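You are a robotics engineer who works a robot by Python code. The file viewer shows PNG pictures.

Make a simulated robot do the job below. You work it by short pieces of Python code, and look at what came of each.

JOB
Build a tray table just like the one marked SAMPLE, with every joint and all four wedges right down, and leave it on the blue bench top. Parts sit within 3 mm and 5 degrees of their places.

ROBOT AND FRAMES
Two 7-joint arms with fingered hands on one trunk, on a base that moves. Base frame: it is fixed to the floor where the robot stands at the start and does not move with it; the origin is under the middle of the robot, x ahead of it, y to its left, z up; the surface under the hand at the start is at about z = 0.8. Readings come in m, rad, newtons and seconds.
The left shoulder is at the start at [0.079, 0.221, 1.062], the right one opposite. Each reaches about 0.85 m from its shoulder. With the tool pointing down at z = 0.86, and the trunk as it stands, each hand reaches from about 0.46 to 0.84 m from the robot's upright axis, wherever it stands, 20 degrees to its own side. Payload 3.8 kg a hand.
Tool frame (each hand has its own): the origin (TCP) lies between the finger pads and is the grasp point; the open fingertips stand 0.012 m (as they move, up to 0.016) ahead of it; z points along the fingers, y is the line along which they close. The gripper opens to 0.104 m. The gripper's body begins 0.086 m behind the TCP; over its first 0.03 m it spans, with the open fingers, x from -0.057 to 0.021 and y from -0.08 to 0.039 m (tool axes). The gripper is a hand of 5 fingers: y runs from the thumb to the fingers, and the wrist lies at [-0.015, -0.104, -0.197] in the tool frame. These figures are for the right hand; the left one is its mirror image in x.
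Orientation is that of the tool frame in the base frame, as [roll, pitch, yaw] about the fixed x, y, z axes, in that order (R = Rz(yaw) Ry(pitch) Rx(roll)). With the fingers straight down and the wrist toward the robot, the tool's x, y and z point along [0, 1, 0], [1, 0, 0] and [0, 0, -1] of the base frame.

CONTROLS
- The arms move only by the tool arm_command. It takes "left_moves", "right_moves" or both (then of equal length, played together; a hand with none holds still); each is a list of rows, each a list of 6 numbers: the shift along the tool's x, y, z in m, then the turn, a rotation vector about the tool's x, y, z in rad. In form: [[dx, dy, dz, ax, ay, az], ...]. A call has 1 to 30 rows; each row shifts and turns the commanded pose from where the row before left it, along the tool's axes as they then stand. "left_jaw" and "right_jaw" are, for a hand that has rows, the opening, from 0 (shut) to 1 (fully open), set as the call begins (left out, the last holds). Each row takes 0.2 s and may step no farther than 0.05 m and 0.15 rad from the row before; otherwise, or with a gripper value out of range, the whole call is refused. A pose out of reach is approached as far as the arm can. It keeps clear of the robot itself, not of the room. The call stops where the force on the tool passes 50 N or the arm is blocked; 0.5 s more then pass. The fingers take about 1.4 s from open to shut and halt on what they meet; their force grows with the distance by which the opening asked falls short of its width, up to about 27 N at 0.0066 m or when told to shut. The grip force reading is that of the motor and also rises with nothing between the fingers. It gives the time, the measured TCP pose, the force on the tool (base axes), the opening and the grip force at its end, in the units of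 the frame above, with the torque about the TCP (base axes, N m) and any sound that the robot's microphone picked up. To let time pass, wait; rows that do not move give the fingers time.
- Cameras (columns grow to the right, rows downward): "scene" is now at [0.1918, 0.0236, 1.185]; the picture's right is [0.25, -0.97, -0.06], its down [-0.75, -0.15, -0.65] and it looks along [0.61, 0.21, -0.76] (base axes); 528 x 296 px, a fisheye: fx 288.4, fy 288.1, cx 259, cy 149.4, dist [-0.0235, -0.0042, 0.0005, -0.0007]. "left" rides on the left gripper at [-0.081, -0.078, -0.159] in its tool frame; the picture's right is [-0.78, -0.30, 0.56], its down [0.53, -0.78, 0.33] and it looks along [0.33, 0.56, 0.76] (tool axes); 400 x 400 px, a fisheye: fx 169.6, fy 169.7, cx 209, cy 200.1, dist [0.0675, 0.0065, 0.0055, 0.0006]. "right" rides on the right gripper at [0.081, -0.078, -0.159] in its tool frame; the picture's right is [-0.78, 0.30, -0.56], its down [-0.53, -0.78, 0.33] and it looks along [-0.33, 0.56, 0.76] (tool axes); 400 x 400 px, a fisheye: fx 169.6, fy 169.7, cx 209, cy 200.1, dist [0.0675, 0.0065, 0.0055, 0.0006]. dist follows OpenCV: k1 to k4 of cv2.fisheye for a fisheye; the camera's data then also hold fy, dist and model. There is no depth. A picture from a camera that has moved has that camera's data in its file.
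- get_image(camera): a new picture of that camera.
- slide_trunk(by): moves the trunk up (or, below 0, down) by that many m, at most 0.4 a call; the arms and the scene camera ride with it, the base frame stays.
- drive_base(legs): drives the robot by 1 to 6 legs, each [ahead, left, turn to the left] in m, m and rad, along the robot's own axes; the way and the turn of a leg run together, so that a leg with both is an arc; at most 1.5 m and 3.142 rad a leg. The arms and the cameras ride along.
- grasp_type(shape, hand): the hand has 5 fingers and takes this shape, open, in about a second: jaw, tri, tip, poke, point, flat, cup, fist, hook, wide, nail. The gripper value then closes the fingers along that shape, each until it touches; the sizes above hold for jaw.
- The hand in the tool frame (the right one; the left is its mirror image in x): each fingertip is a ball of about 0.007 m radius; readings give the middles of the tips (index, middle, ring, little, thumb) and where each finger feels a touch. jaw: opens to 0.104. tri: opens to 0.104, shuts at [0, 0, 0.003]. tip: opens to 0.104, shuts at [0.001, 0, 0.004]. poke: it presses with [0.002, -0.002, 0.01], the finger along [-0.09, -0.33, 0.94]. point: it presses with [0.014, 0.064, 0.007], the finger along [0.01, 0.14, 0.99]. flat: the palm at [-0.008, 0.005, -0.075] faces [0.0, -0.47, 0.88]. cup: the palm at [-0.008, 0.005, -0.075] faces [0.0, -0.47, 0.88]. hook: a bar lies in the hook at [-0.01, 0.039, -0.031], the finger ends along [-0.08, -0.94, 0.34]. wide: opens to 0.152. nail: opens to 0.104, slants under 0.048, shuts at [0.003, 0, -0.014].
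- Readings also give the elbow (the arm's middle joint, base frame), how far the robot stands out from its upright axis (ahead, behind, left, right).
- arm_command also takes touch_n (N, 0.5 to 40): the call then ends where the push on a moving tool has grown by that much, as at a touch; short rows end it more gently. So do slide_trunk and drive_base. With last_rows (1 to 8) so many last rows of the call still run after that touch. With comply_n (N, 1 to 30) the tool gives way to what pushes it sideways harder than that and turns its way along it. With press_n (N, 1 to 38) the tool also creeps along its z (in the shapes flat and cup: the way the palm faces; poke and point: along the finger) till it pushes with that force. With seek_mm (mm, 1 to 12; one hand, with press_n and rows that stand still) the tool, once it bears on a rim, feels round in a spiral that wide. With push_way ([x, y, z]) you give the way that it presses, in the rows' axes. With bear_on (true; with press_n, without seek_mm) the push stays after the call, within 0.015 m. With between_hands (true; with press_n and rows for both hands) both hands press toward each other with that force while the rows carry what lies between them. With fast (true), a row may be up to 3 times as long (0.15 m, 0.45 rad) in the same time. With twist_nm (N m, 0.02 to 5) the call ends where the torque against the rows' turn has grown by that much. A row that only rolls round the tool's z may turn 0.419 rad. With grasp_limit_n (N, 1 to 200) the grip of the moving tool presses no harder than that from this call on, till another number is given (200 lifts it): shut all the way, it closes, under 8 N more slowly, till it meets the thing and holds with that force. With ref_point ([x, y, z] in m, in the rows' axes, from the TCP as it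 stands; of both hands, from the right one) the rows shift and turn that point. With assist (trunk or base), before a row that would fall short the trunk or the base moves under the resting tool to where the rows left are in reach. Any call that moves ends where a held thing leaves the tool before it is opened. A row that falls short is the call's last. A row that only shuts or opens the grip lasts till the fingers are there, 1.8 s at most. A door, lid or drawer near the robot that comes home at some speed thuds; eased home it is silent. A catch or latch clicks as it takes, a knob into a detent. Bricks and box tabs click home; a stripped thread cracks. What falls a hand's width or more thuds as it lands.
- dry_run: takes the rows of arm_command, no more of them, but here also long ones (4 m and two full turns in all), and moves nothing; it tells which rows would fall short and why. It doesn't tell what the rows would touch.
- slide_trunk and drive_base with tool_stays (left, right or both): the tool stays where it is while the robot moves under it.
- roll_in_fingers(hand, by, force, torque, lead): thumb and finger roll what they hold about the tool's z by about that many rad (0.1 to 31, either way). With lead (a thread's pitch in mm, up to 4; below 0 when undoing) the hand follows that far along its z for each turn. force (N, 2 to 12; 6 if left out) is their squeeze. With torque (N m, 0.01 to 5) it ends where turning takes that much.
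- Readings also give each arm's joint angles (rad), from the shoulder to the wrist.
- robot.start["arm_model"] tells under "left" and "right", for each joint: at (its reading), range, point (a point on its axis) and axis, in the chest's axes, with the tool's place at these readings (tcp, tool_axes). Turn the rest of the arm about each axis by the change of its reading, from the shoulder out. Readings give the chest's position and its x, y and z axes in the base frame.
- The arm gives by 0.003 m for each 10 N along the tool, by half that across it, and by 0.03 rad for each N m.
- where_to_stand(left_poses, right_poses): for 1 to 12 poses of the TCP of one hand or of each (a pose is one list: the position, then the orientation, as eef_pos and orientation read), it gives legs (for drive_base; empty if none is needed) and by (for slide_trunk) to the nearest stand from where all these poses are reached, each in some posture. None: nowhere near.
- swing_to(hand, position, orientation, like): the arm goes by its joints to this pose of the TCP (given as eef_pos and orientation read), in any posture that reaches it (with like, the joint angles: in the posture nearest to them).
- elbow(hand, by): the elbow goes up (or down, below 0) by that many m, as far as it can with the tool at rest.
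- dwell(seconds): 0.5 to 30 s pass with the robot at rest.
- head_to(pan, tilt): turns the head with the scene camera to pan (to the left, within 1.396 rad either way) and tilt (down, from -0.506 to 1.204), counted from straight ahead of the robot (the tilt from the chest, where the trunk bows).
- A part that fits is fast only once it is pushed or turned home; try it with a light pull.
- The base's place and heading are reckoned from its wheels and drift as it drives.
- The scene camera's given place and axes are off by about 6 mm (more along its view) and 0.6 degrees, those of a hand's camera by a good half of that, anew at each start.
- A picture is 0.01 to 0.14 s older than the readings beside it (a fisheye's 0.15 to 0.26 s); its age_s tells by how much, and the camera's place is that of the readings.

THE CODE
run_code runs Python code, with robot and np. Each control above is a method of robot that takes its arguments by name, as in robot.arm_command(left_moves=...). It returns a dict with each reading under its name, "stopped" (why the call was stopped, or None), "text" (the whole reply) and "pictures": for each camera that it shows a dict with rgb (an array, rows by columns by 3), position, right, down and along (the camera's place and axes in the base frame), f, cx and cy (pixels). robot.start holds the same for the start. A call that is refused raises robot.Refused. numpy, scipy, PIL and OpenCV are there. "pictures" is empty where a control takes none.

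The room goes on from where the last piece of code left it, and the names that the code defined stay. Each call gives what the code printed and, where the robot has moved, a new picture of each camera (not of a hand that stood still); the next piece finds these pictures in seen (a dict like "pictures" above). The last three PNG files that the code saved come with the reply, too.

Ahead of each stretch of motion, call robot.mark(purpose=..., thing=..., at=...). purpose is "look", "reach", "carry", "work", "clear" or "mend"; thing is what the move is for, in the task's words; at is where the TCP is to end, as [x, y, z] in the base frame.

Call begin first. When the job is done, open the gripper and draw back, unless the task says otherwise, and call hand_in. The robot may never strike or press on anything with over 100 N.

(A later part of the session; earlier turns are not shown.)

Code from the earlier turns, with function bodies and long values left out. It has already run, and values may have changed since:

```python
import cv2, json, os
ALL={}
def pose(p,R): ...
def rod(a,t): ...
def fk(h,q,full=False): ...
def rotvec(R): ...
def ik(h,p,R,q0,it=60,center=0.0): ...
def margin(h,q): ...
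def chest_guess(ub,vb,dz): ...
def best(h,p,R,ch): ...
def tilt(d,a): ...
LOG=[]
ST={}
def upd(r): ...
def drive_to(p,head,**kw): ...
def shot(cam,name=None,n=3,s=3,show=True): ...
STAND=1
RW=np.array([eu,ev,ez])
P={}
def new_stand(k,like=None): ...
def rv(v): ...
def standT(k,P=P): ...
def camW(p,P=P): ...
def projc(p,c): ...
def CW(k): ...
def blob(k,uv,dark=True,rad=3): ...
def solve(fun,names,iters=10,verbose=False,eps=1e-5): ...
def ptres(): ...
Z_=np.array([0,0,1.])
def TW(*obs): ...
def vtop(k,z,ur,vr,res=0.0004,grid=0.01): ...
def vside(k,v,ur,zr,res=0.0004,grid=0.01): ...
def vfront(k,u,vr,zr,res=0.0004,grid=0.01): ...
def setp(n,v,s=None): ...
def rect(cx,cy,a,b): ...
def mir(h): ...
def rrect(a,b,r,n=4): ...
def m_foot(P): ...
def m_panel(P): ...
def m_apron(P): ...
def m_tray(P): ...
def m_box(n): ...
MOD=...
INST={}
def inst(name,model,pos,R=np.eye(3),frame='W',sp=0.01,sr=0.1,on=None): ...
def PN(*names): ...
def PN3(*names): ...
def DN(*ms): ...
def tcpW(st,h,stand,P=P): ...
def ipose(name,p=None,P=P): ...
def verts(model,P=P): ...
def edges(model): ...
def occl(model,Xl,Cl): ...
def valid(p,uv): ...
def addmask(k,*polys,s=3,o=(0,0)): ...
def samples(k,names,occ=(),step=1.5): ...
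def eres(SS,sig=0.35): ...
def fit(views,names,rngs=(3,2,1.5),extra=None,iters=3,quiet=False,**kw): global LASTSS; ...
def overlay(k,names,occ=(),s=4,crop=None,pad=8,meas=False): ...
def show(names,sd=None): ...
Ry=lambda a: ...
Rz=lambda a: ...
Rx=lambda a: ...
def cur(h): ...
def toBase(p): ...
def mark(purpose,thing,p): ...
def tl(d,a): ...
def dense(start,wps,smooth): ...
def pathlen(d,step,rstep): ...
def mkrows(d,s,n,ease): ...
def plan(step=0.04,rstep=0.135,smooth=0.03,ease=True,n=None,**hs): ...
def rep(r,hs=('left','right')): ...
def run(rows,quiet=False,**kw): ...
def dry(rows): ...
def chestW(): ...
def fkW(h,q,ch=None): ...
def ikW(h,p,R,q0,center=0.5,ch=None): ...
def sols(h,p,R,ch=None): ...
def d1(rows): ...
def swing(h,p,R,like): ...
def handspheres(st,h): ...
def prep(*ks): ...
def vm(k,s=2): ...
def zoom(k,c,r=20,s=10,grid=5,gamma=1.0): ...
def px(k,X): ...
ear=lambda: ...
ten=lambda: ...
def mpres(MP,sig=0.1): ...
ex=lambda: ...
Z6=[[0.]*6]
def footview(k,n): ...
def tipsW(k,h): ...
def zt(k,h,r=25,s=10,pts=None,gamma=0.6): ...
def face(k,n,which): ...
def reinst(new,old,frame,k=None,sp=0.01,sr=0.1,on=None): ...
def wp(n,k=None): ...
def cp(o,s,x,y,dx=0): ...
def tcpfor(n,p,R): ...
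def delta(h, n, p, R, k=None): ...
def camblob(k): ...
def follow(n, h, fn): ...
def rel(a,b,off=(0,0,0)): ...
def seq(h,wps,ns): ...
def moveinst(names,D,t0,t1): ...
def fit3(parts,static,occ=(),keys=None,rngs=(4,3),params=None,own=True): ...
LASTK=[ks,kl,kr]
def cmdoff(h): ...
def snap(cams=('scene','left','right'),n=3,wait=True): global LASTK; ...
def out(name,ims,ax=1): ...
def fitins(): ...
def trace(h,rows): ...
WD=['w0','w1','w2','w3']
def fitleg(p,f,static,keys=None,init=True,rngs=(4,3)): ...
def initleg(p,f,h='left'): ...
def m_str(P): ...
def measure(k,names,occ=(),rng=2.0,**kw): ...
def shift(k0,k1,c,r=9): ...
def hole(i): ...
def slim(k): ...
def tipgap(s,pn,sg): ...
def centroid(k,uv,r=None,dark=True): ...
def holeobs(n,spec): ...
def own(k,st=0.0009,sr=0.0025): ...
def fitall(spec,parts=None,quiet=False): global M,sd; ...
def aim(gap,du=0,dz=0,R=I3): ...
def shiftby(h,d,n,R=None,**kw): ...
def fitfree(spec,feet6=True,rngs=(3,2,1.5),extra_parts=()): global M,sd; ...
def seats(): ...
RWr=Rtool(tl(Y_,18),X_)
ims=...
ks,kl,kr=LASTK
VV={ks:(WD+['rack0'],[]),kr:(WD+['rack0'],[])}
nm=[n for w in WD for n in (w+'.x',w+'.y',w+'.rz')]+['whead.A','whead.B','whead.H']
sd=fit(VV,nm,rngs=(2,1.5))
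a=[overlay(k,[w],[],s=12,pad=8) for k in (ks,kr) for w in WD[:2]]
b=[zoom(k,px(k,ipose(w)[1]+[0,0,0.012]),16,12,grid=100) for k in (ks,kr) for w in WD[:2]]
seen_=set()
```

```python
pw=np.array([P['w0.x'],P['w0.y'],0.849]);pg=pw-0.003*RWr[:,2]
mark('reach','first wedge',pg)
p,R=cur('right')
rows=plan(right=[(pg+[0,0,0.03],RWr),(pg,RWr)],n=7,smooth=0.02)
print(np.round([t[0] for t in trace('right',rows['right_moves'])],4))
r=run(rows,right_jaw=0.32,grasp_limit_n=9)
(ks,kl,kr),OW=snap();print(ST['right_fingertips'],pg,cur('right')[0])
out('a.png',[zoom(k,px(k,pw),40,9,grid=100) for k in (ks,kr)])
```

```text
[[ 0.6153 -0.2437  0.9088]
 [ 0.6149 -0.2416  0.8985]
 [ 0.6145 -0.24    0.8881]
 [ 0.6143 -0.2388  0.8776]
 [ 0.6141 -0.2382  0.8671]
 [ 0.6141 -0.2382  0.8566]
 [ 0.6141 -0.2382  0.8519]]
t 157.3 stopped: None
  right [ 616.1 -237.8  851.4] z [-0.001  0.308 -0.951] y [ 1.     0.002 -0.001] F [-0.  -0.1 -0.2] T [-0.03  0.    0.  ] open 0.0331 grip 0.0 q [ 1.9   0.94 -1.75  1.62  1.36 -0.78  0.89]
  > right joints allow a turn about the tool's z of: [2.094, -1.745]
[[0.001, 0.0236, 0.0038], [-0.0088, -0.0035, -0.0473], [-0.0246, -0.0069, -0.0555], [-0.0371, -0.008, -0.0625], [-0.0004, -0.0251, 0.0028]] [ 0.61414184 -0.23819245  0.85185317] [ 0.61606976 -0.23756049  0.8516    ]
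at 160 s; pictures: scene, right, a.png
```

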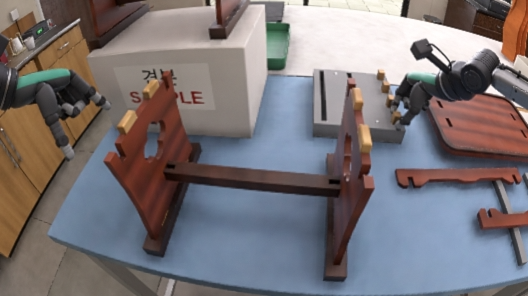

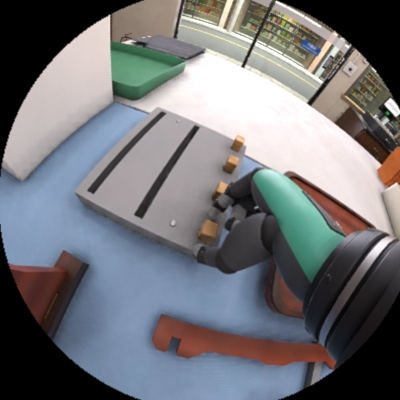

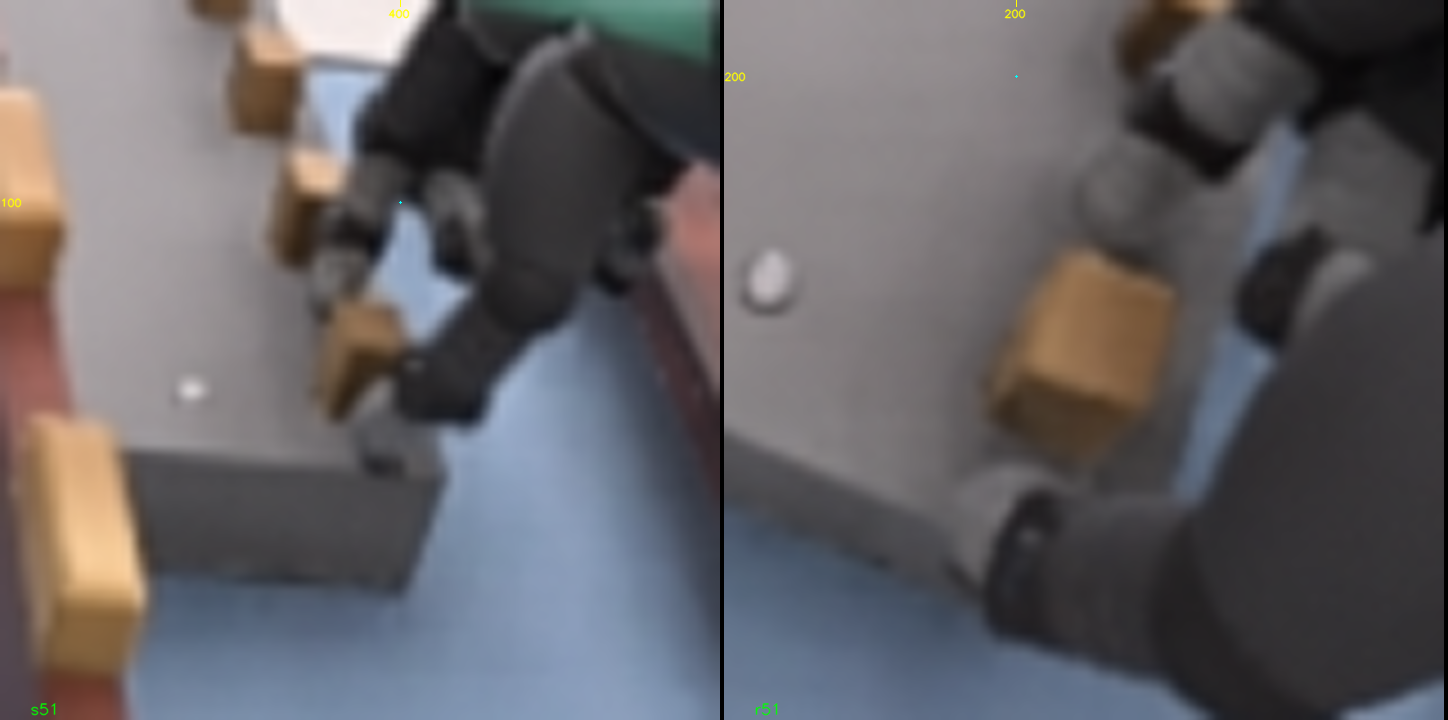

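```python
def tips(h,k=None):
    st=ALL[k]['st'] if k else ST;R,t=tcpW(st,h,ALL[k]['stand'] if k else STAND);return np.array(st[h+'_fingertips'])@R.T+t
def drawtips(im,k,h,crop,s):
    Rc,tc=camW(ALL[k])
    for T_ in tips(h,k)[[0,4]]:
        d=T_-tc;d/=np.linalg.norm(d);a=np.cross(d,Z_+0.1);a/=np.linalg.norm(a);b=np.cross(d,a)
        for t in np.linspace(0,2*np.pi,30):
            q=(px(k,T_+0.007*(a*np.cos(t)+b*np.sin(t)))-np.array(crop[:2])+0.5)*s-0.5;cv2.circle(im,(int(q[0]),int(q[1])),1,(255,0,0),-1)
    return im
def ovl(k,names,c,r,s,hs=(),occ=()):
    c=np.round(c).astype(int);h_,w_=ALL[k]['rgb'].shape[:2];r=(r,r) if np.isscalar(r) else r
    crop=(max(0,c[0]-r[0]),max(0,c[1]-r[1]),min(w_,c[0]+r[0]),min(h_,c[1]+r[1]));im=overlay(k,names,occ,s=s,crop=crop)
    for h in hs: drawtips(im,k,h,crop,s)
    return im
fit({kr:(['rack0','w2','w3','a1_0','w0'],[])},PN('o_'+kr),rngs=(2,1.5));print([round(P[n]*1000,2) for n in PN('o_'+kr)])
out('a.png',[ovl(k,['w0','rack0'],px(k,pw),36,10,['right']) for k in (ks,kr)]);print(tips('right')[[0,4]],tips('right')[[0,4]].mean(0))
```

```text
n 564 mad px 0.075
[np.float64(-0.76), np.float64(-0.92), np.float64(-0.07), np.float64(-1.4), np.float64(-0.11), np.float64(1.69)]
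[[ 0.63966106 -0.23533401  0.84829951]
 [ 0.59096933 -0.23720951  0.84879728]] [ 0.61531519 -0.23627176  0.84854839]
at 160 s; pictures: a.png
```

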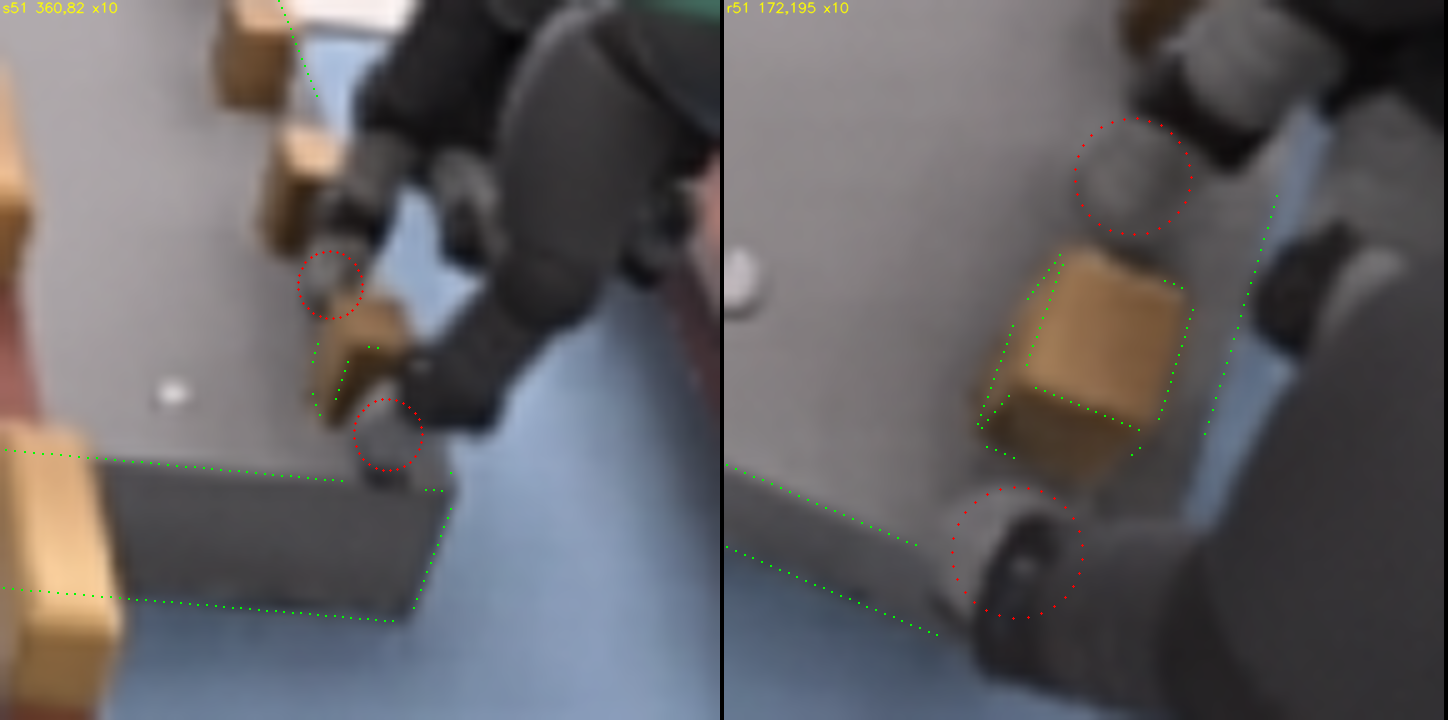

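```python
r=run({'right_moves':Z6},right_jaw=0,grasp_limit_n=9);print(ST['right_fingertips'])
p,R=cur('right')
mark('carry','first wedge',[0.414,-0.1215,0.895])
r=run(seq('right',[(p+[0,0,0.006],R),(p+[0,0,0.03],R),(p+[0,0,0.065],R)],[1,2,2]))
(ks,kl,kr),OW=snap();print(ST['right_fingertips'])
pw=cur('right')[0]-[0,0,0.012]
out('a.png',[zoom(k,px(k,pw),32,12,grid=5) for k in (ks,kr)])
```

```text
t 163.2 stopped: None
  right [ 616.  -237.7  851.6] z [-0.001  0.305 -0.952] y [1.    0.005 0.001] F [ 0.9  0.  -0.3] T [0.   0.01 0.  ] open 0.0101 grip 9.0 q [ 1.9   0.94 -1.75  1.62  1.36 -0.78  0.89]
  > left_mean force: [-0.17, -0.16, -0.09]
  > right_mean force: [-0.01, 0.04, 0.2]
  > right_touch: [[0.0001, 0.0093, 0.0042], -, -, -, [0.0005, -0.0091, 0.0032]]
  > right joints allow a turn about the tool's z of: [2.094, -1.745]
[[0.0003, 0.0126, 0.0047], [-0.0084, -0.0048, -0.0531], [-0.0243, -0.0068, -0.0599], [-0.0365, -0.0078, -0.0666], [-0.0002, -0.0148, 0.0026]]
t 164.8 stopped: None
  right [ 614.2 -238.1  915.7] z [-0.002  0.308 -0.951] y [ 1.     0.004 -0.001] F [-0.1 -0.7 -0.6] T [0.03 0.04 0.  ] open 0.0101 grip 8.5 q [ 2.    0.94 -1.71  1.61  1.45 -0.91  0.84]
  > right_touch: [[0.0003, 0.0095, 0.0042], -, -, -, [-0.0002, -0.0087, 0.0031]]
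  > right joints allow a turn about the tool's z of: [2.094, -1.745]
[[0.0003, 0.0126, 0.0047], [-0.0074, -0.0019, -0.0586], [-0.0244, -0.0037, -0.0658], [-0.037, -0.0059, -0.0703], [-0.0002, -0.0148, 0.0026]]
at 167 s; pictures: scene, right, a.png
```

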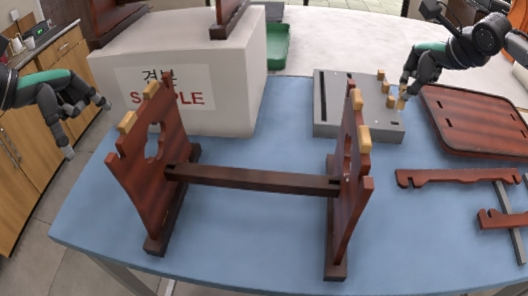

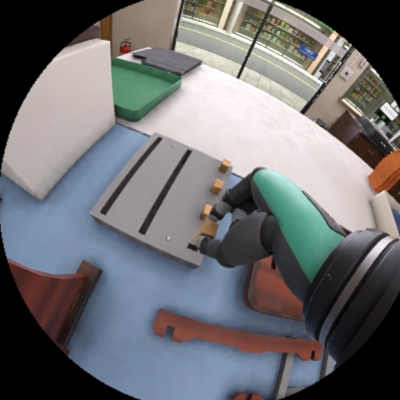

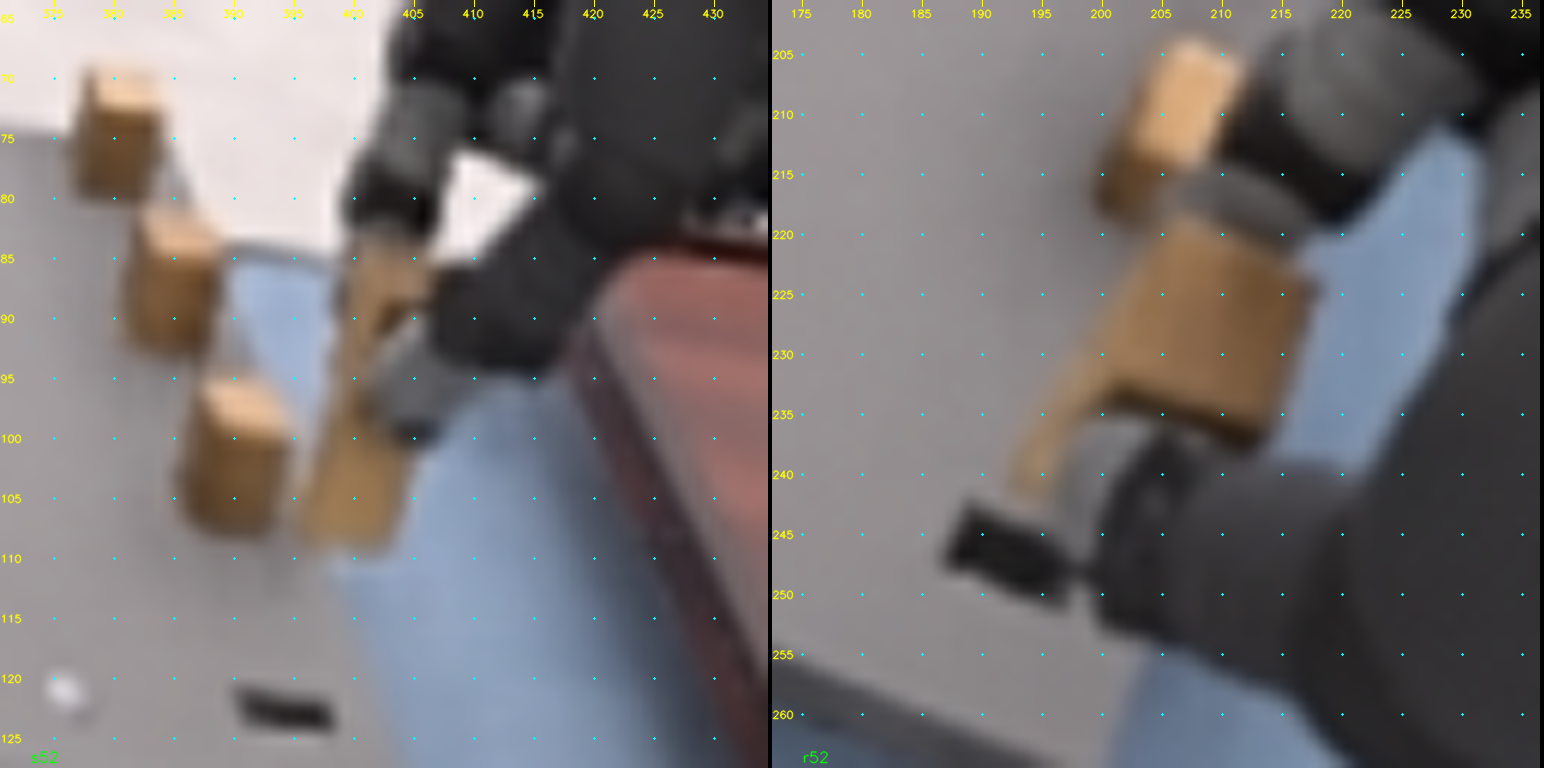

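```python
def m_wedge(P):
    b=P['wd.B']/2;L=P['wd.L'];c=P['wd.c'];l1=P['wd.L1'];t=P['wd.t']/2
    return [([rect(0,0,P['whead.A'],P['whead.B'])],(0,1,2),0,P['whead.H']),([np.array([(-b,0),(-b,-l1),(-b+c,-L),(b-c,-L),(b,-l1),(b,0)])],(1,2,0),-t,t)]
MOD['wedge']=m_wedge
for k,v,s in (('B',0.0155,0.001),('L',0.024,0.003),('c',0.001,0.002),('L1',0.018,0.002),('t',0.007,0.001)): setp('wd.'+k,v,s)
p,R=cur('right');inst('tmp','wedge',[0.6136,-0.237,0.8365+0.0641]);reinst('W0','tmp','right',kr,sp=0.003,sr=0.1)
out('a.png',[ovl(k,['W0'],px(k,pw),32,12,['right']) for k in (ks,kr)])
```

```text
at 167 s; pictures: a.png
```

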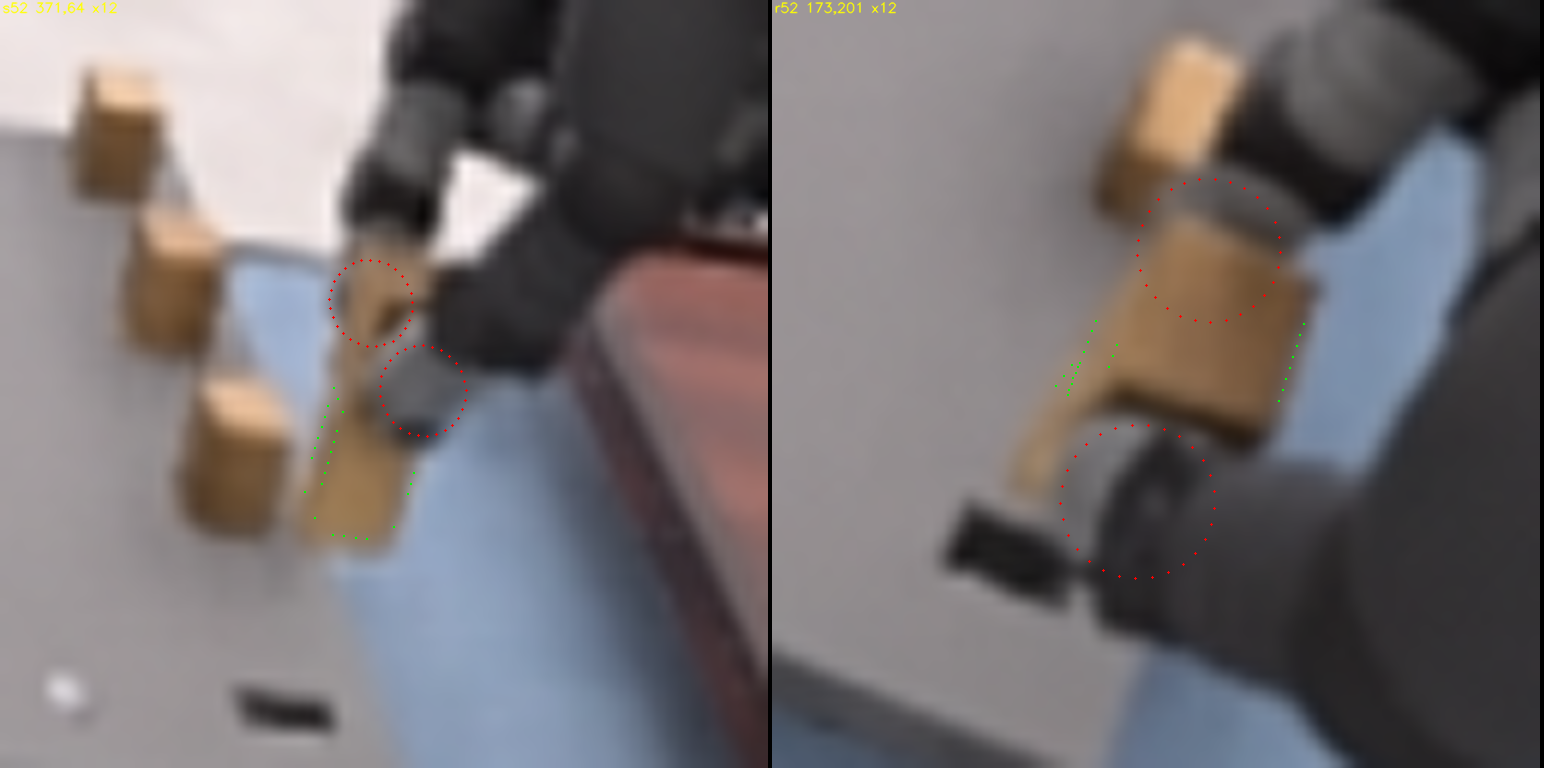

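```python
def holeW(i):
    R,t=ipose('str2');return R@hole(i)()+t
# rack hole as seen in r52 (reference)
c,a=centroid(kr,np.array([193,246.5]),13);print('rack hole r',c,a,px(kr,[0.6141,-0.2370,0.836]))
c,a=centroid(ks,np.array([394,122.5]),13);print('rack hole s',c,a,px(ks,[0.6141,-0.2370,0.836]))
print(holeW(0))
Rs_=ipose('str2')[0];yaw=np.arctan2(-Rs_[0,1],Rs_[1,1]);print(yaw)
pt,Rt=tcpfor('W0',holeW(0)+[0,-0.024,0.025+0.010],Rz(yaw*0.5) if False else rv([0,0,yaw*0.5]))
print(pt,Rt)
rows=plan(right=[(pt,Rt)]);print(robot.dry_run(**rows)['text'][:600])
print(ikW('right',pt,Rt,ST['right_joint angles']))
```

```text
rack hole r [199.67734909 245.50663638] 178.9375 [192.34700995 246.73171842]
rack hole s [394.2537092  122.85014838] 21.0625 [394.22691187 122.83905142]
[ 0.41268931 -0.12067664  0.88141101]
-0.009785145237918824
[ 0.41387829 -0.14566956  0.93111101] [[-2.05516643e-03  9.99997103e-01 -1.25324517e-03]
 [ 9.52025817e-01  2.34008229e-03  3.06008771e-01]
 [ 3.06010817e-01 -5.64222800e-04 -9.52027868e-01]]
every row is in reach
right fingertips at the last pose, as now bent (base frame): [[0.449, 0.039, 0.928], [0.446, 0.008, 0.986], [0.451, -0.009, 0.987], [0.455, -0.022, 0.988], [0.423, 0.028, 0.929]]
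(array([ 1.96092833,  1.13577588, -1.51954604,  2.40888969,  1.17611709,
       -1.21605867,  1.4689993 ]), np.float64(4.2807741975191825e-07))
at 169 s; pictures: scene
```

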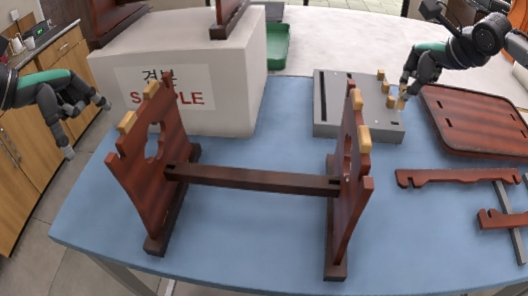

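```python
r=run(rows)
(ks,kl,kr),OW=snap()
out('a.png',[ovl(kr,['W0','str2','pR4','fA3'],px(kr,holeW(0)),50,8,['right']),zoom(kr,px(kr,holeW(0)),50,8,grid=10,gamma=0.7)])
```

```text
t 173.2 stopped: None
  right [ 415.8 -145.6  931.9] z [ 0.007  0.306 -0.952] y [ 1.    -0.     0.007] F [ 0.5 -0.2  0.6] T [0.01 0.02 0.02] open 0.0131 grip 9.1 q [ 2.13  1.13 -1.69  2.41  1.19 -1.16  1.5 ]
  > right_touch: [[0.0006, 0.0083, 0.0037], -, -, -, [-0.0005, -0.0102, 0.0031]]
  > right joints allow a turn about the tool's z of: [1.745, -4.189]
at 176 s; pictures: scene, right, a.png
```

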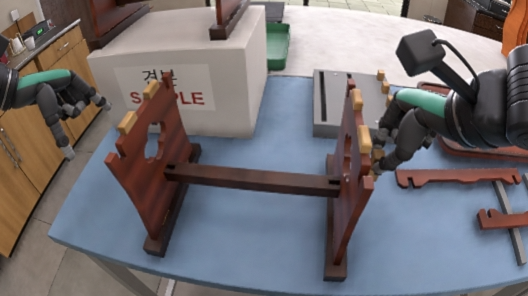

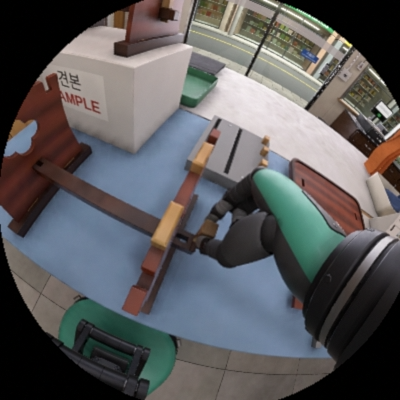

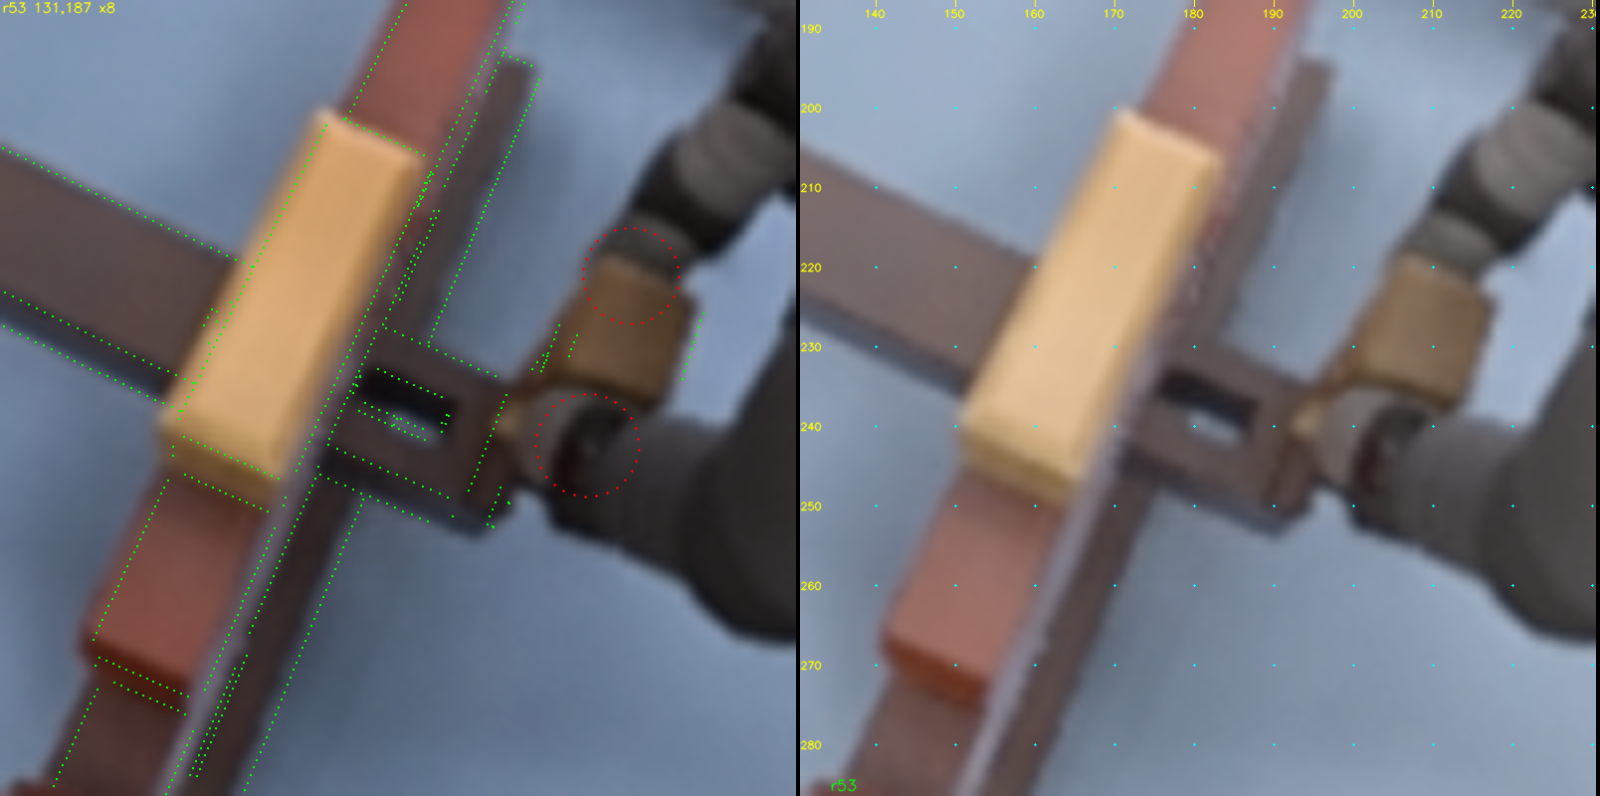

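```python
out('a.png',[zoom('r52',[206,230],22,17,grid=5,gamma=0.7),zoom('r53',[206,230],22,17,grid=5,gamma=0.7)])
out('b.png',[zoom('s53',px('s53',cur('right')[0]),30,12,grid=5,gamma=0.7),ovl('s53',['W0','pR4'],px('s53',cur('right')[0]),30,12,['right'])])
```

```text
at 176 s; pictures: a.png, b.png
```

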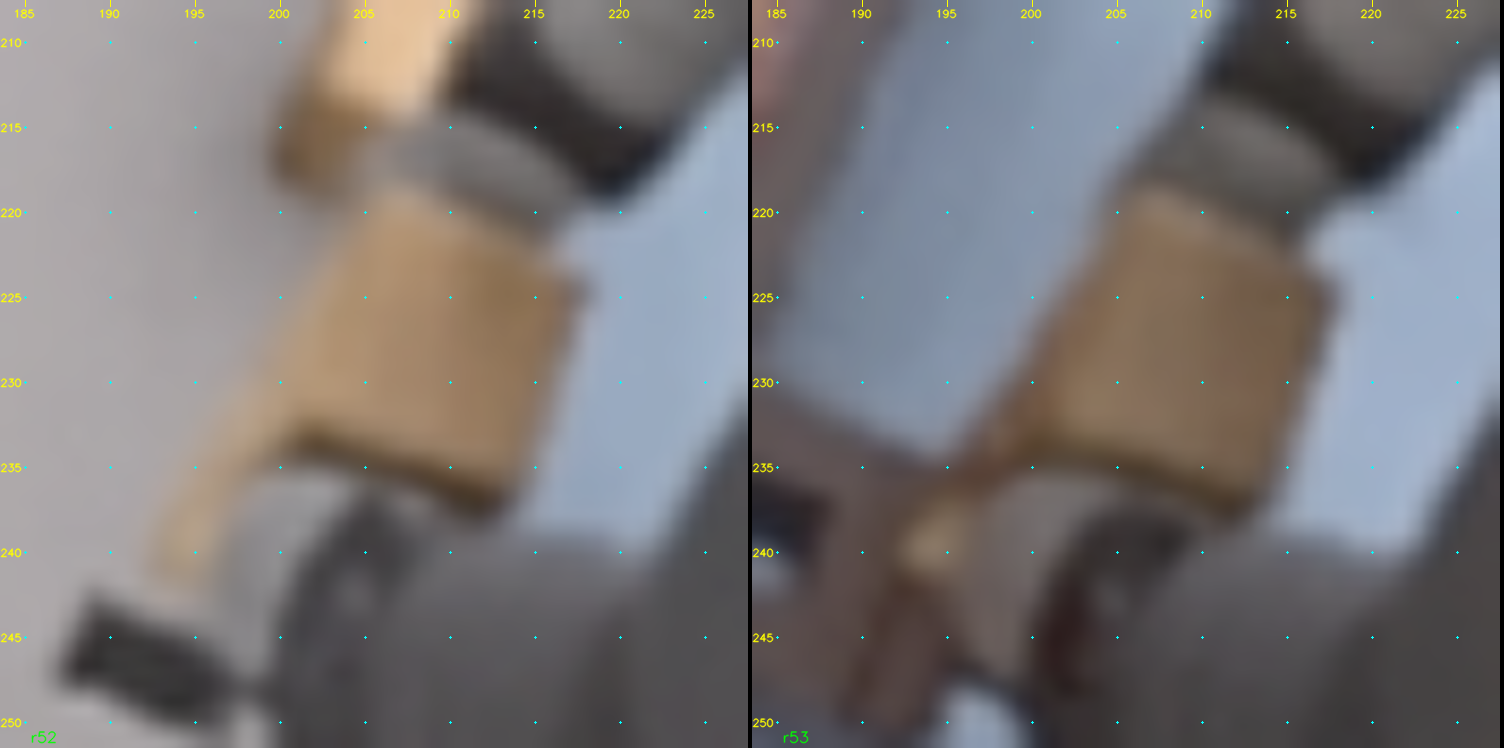

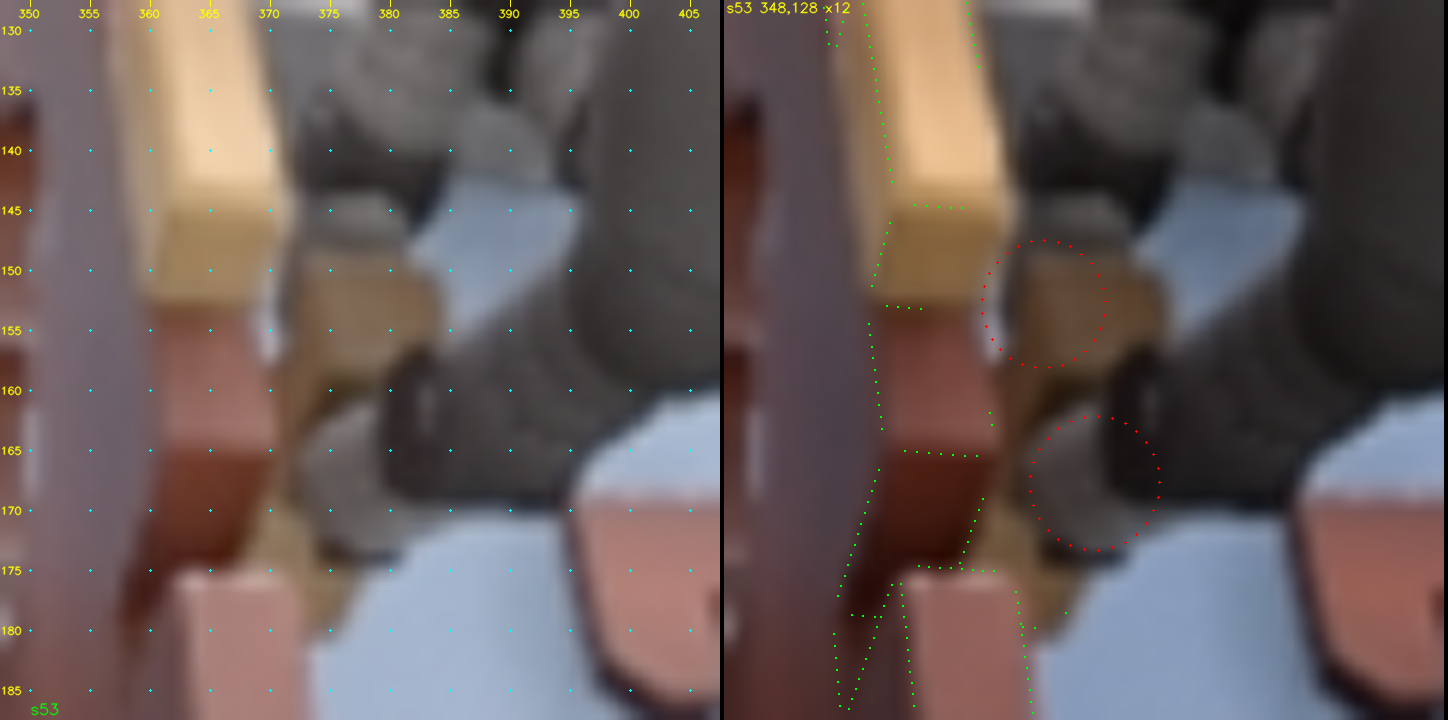

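```python
import copy
def clone(k,suffix='w'):
    q=dict(ALL[k]);q['nohm']=True;q['mask']=np.zeros(q['rgb'].shape[:2],np.uint8);ALL[k+suffix]=q;return k+suffix
THUMB_R=[(195.5,238),(198.5,235),(205,235.3),(213,238.5),(240,238),(240,265),(195.5,265)]
for k in('r52','r53'): addmask(clone(k),THUMB_R,s=1)
addmask(clone('s52'),[(400.5,95),(403,90.5),(406,89),(406,85),(420,80),(420,100),(405,101.5),(401.5,99)],[(397,70),(410,70),(410,83.5),(397,83.5)],s=1)
fit({'r52':(['rack0','w2','w3','a1_0'],[]),'s52':(['rack0','w2','w3','a1_0','pR4','pL2','str2','sbox0'],[])},PN('o_r52')+PN('o_s52'),rngs=(2,1.5))
VV={k:(['W0'],[]) for k in('r52w','r53w','s52w')}
nm=PN('W0')+['wd.L','wd.B','wd.c','wd.t','whead.A','whead.B']
sd=fit(VV,nm,rngs=(2,1.5,1.2))
for n in nm: print(n,round(P[n]*1000,2),round(sd[n]*1000,2),end='; ')
print();wp('W0','r53')
out('a.png',[ovl('r52w',['W0'],[206,230],20,14),ovl('r53w',['W0'],[206,230],20,14),ovl('s52w',['W0'],[402,96],20,14)])
```

```text
n 1939 mad px 0.085
n 77 mad px 0.299
W0.x -2.24 0.51; W0.y -1.13 0.43; W0.z 13.68 1.05; W0.rx 23.03 17.68; W0.ry -6.81 11.97; W0.rz 19.37 17.31; wd.L 27.7 1.29; wd.B 16.2 0.64; wd.c 0.38 0.63; wd.t 6.35 0.9; whead.A 17.27 0.31; whead.B 16.44 0.32; 
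W0 [ 415.1 -143.5  918.3] rot mrad [ -6.9  22.9 -19. ]
at 176 s; pictures: a.png
```

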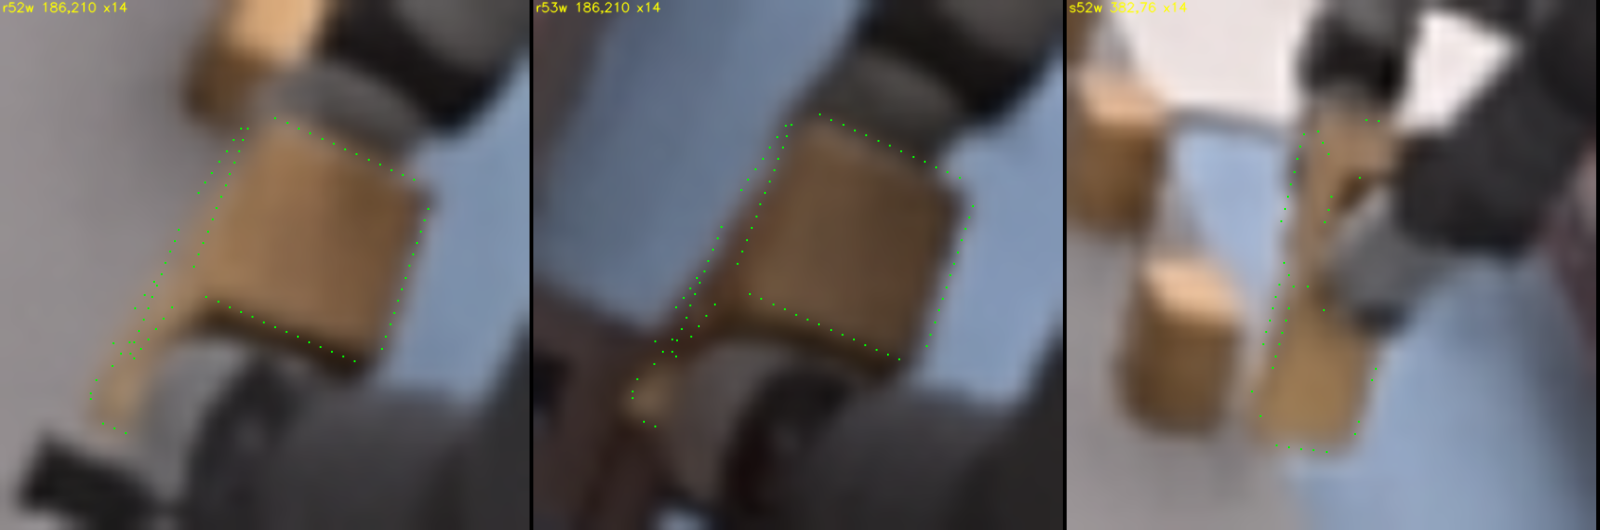

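```python
def dims(): pass
fitfree({},feet6=False);seats()
print('own r',[round(P[n]*1000,2) for n in PN('o_r53')])
def bladetip(n,k=None):
    R,t=ipose(n,ALL[k] if k else None);return t+R@[0,0,-P['wd.L']]
def ownt(k): return np.array([P['o_'+k+'.'+a] for a in 'xyz'])
out('a.png',[ovl(kr,['str2','pR4'],px(kr,holeW(0)),18,20),zoom(kr,px(kr,holeW(0)),18,20,grid=5,gamma=0.6)])
print('hole',holeW(0),'tip',bladetip('W0','r53'),'tip+own',bladetip('W0','r53')+ownt('r53'))
```

```text
n 3845 mad px 0.083
str2 [414.1  26.6 870.9] rot mrad [-3.1 11.8 -8.7]
pR4 [ 412.2 -107.3  991.7] rot mrad [-0.5 -0.5 -0.7]
fA3 [ 412.9 -107.9  799.7] rot mrad [ 0.  0. -0.]
pL2 [414.8 159.1 990.5] rot mrad [ 0.2 -0.9  6.3]
fB1 [414.6 158.9 799.7] rot mrad [0.  0.  6.1]
pL2 off nominal along stretcher mm -1.22; pR4 off nominal along stretcher mm -0.22; feet spacing 266.81
own r [np.float64(-0.48), np.float64(-1.13), np.float64(0.83), np.float64(-0.46), np.float64(-0.08), np.float64(2.23)]
hole [ 0.41294862 -0.12096136  0.88116562] tip [ 0.4144895  -0.14367845  0.8905985 ] tip+own [ 0.41400929 -0.14481201  0.89143235]
at 176 s; pictures: a.png
```

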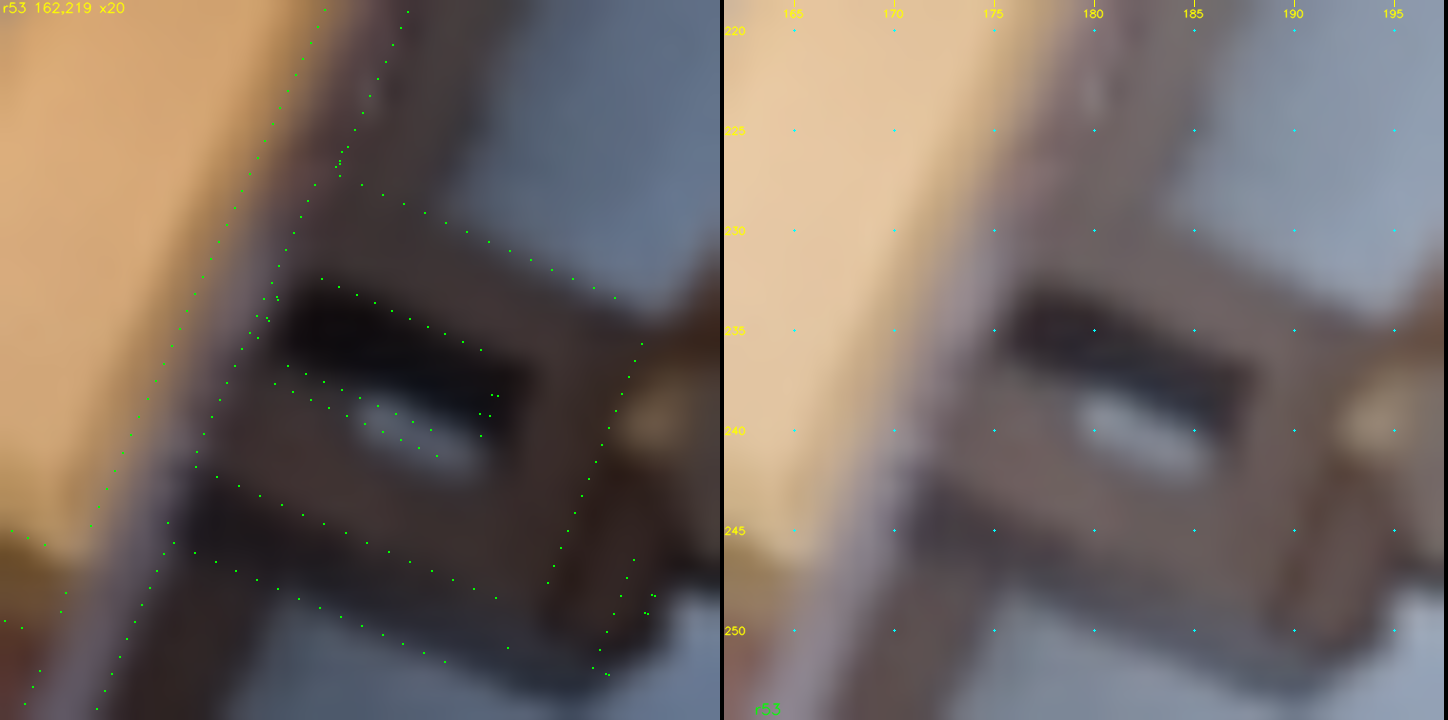

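```python
def ray(k,uv):
    R,t=camW(ALL[k]);uv=np.array(uv,float);x=np.array([0.,0.])
    for i in range(20):
        f=lambda x:projc(ALL[k],np.array([x[0],x[1],1.]))-uv
        r0=f(x);J=np.array([(f(x+1e-5*e)-r0)/1e-5 for e in np.eye(2)]).T;x=x-np.clip(np.linalg.solve(J,r0),-0.3,0.3)
    d=R@np.array([x[0],x[1],1.]);return t,d/np.linalg.norm(d)
def onz(k,uv,z):
    t,d=ray(k,uv);return t+d*(z-t[2])/d[2]
def rect_view(k,c,z,ru=0.02,rv_=0.025,s=20000,gamma=0.6,grid=0.005):
    us=np.arange(c[0]+ru,c[0]-ru,-1/s);vs=np.arange(c[1]+rv_,c[1]-rv_,-1/s);V_,U_=np.meshgrid(vs,us)
    q=px(k,np.stack([U_.ravel(),V_.ravel(),np.full(U_.size,z)],1)).reshape(*U_.shape,2).astype(np.float32)
    im=cv2.remap(ALL[k]['rgb'],q[...,0],q[...,1],cv2.INTER_CUBIC);im=(255*(im/255.)**gamma).astype(np.uint8)
    for u in np.arange(np.ceil((c[0]-ru)/grid)*grid,c[0]+ru,grid):
        y=int((us[0]-u)*s);cv2.putText(im,'%.0f'%(u*1000),(0,y+4),0,0.4,(255,255,0),1,cv2.LINE_AA)
        for v in np.arange(np.ceil((c[1]-rv_)/grid)*grid,c[1]+rv_,grid):
            x=int((vs[0]-v)*s);cv2.circle(im,(x,y),1,(0,255,255),-1);cv2.putText(im,'%.0f'%(v*1000),(x-14,12),0,0.4,(255,255,0),1,cv2.LINE_AA)
    return im
out('a.png',[rect_view('r53',holeW(0),0.8812,0.018,0.02),rect_view('r52',[0.614,-0.237],0.836,0.018,0.02)])
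```

```text
at 176 s; pictures: a.png
```

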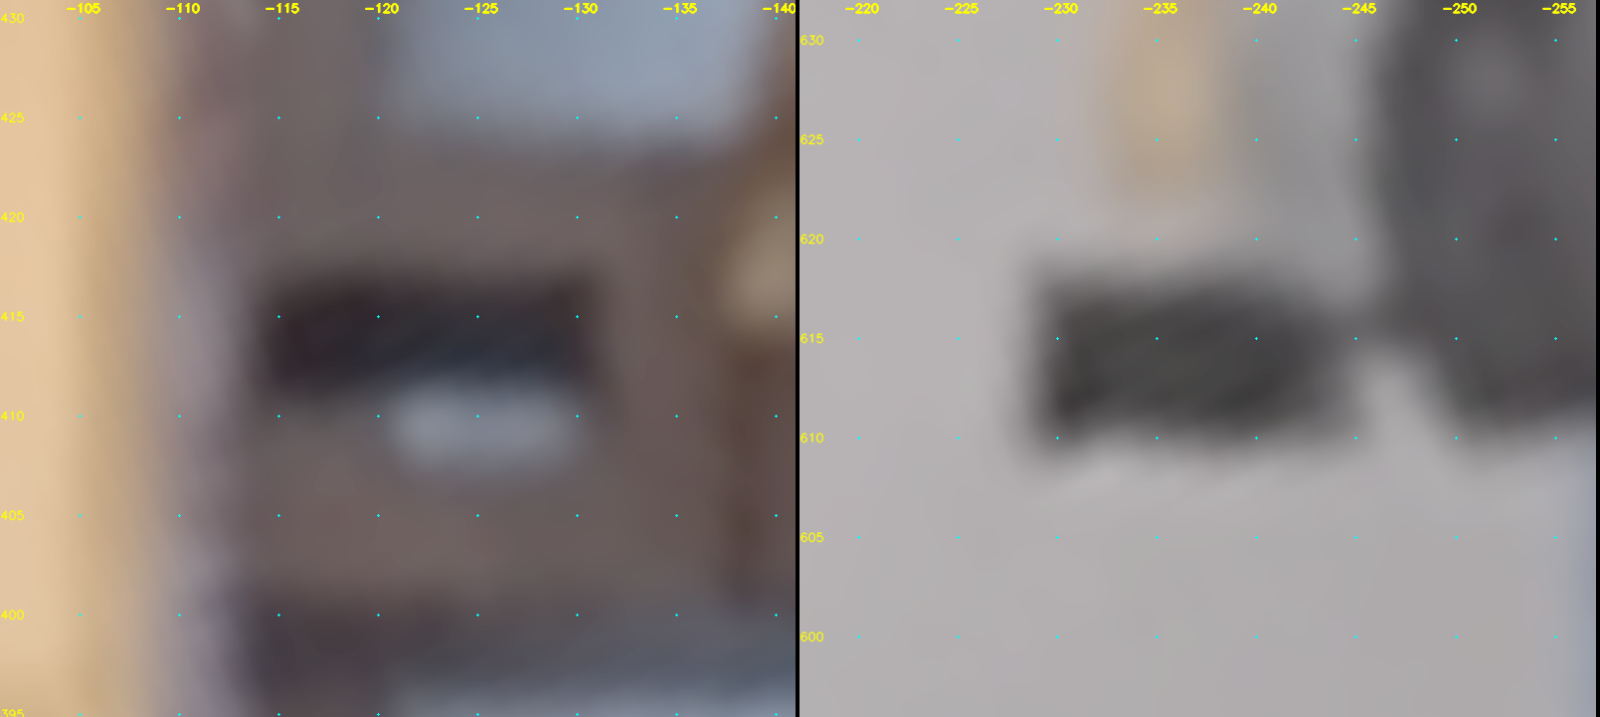

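```python
P['str.hw']=0.0092;P['str.hl']=0.0173
H0=np.array([0.4122,-0.1225,0.8812]);tip0=bladetip('W0','r53')+ownt('r53');p0,R0w=cur('right')
def tipnow(h,p0,R0,tip0):
    p,R=cur(h);return p+R@R0.T@(tip0-p0)
d=H0+[0,0,0.004]-tip0
r=run(seq('right',[(p0+d*[0.85,0.85,0.5],R0w),(p0+d,R0w)],[2,2]))
print('tip-hole',np.round(1000*(tipnow('right',p0,R0w,tip0)-H0),2))
```

```text
t 178.7 stopped: None
  right [ 413.6 -122.2  928.1] z [ 0.004  0.306 -0.952] y [ 1.    -0.     0.004] F [ 0.3 -0.3  0.7] T [0.03 0.03 0.03] open 0.0126 grip 9.2 q [ 2.11  1.05 -1.68  2.4   1.15 -1.18  1.58]
  > right_touch: [[0.0014, 0.0093, 0.0047], -, -, -, [0.0016, -0.0087, 0.0036]]
  > right joints allow a turn about the tool's z of: [1.745, -4.189]
tip-hole [-0.79  1.06  6.33]
at 179 s; pictures: scene, right
```

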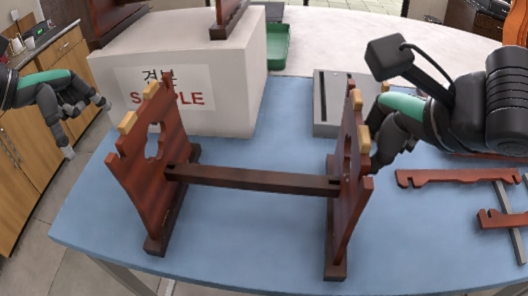

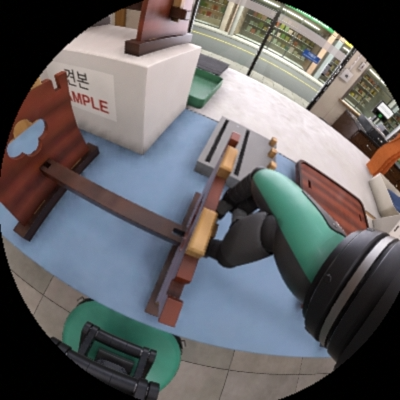

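```python
p,R=cur('right')
r=run(seq('right',[(p+[0.0004,-0.0009,-0.004],R),(p+[0.0004,-0.0009,-0.013],R)],[1,3]),touch_n=2.5)
print('tip-hole',np.round(1000*(tipnow('right',p0,R0w,tip0)-H0),2))
```

```text
t 181.8 stopped: stopped in row 3 (right hand): the force on the tool changed by as much as was asked; the commanded pose now lies on the row's line, as far along as the tool got
  right [ 413.  -121.9  923.7] z [ 0.004  0.306 -0.952] y [ 1.    -0.     0.004] F [ 0.7 -0.5 -0.7] T [0.01 0.02 0.  ] open 0.0124 grip 9.0 q [ 2.1   1.04 -1.7   2.4   1.13 -1.17  1.59]
  > right_touch: [[-0.0009, 0.0092, 0.004], -, -, -, [-0.0008, -0.0085, 0.0033]]
  > right joints allow a turn about the tool's z of: [2.443, -4.189]
  > stopped in row 3 (right hand): the force on the tool changed by as much as was asked; the commanded pose now lies on the row's line, as far along as the tool got
tip-hole [-1.43  1.34  1.93]
at 182 s; pictures: scene, right
```

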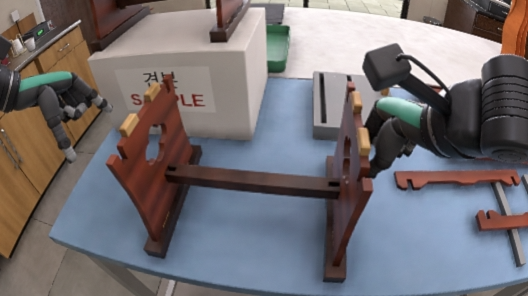

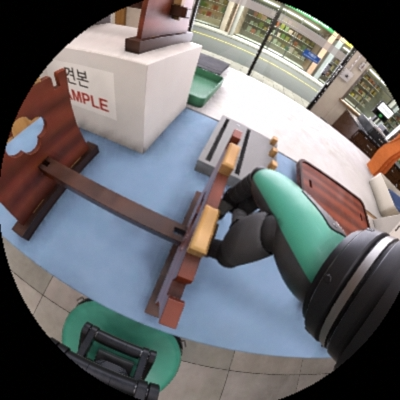

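```python
(ks,kl,kr),OW=snap();rep(LOG[-1]|{'text':''},['right']);print(RW@np.array(ST['right_mean force']) if False else standT(STAND)[0]@np.array(ST['right_mean force']))
print(ST['chest position'],LOG[-4]['chest position'],ST['trunk travel left (down, up)'])
print('tip-hole',np.round(1000*(tipnow('right',p0,R0w,tip0)-H0),2),cmdoff('right'))
out('a.png',[zoom(kr,px(kr,H0),30,12,grid=10,gamma=0.7),zoom(ks,px(ks,H0),30,12,grid=10,gamma=0.7)])
```

```text
t 184.4 stopped: None
  right [ 413.1 -121.7  924. ] z [ 0.004  0.306 -0.952] y [ 1.    -0.     0.004] F [ 0.6  0.4 -0.4] T [0.03 0.02 0.02] open 0.0124 grip 9.2 q [ 2.08  1.05 -1.68  2.4   1.13 -1.18  1.58]
[ 0.03069803 -0.15510523  0.18      ]
[0.0215, -0.0478, 1.0719] [0.0225, -0.0469, 1.0709] [-0.149, 0.307]
tip-hole [-1.26  1.48  2.23] [-0.00012866 -0.00171909 -0.00093546]
at 186 s; pictures: scene, a.png
```

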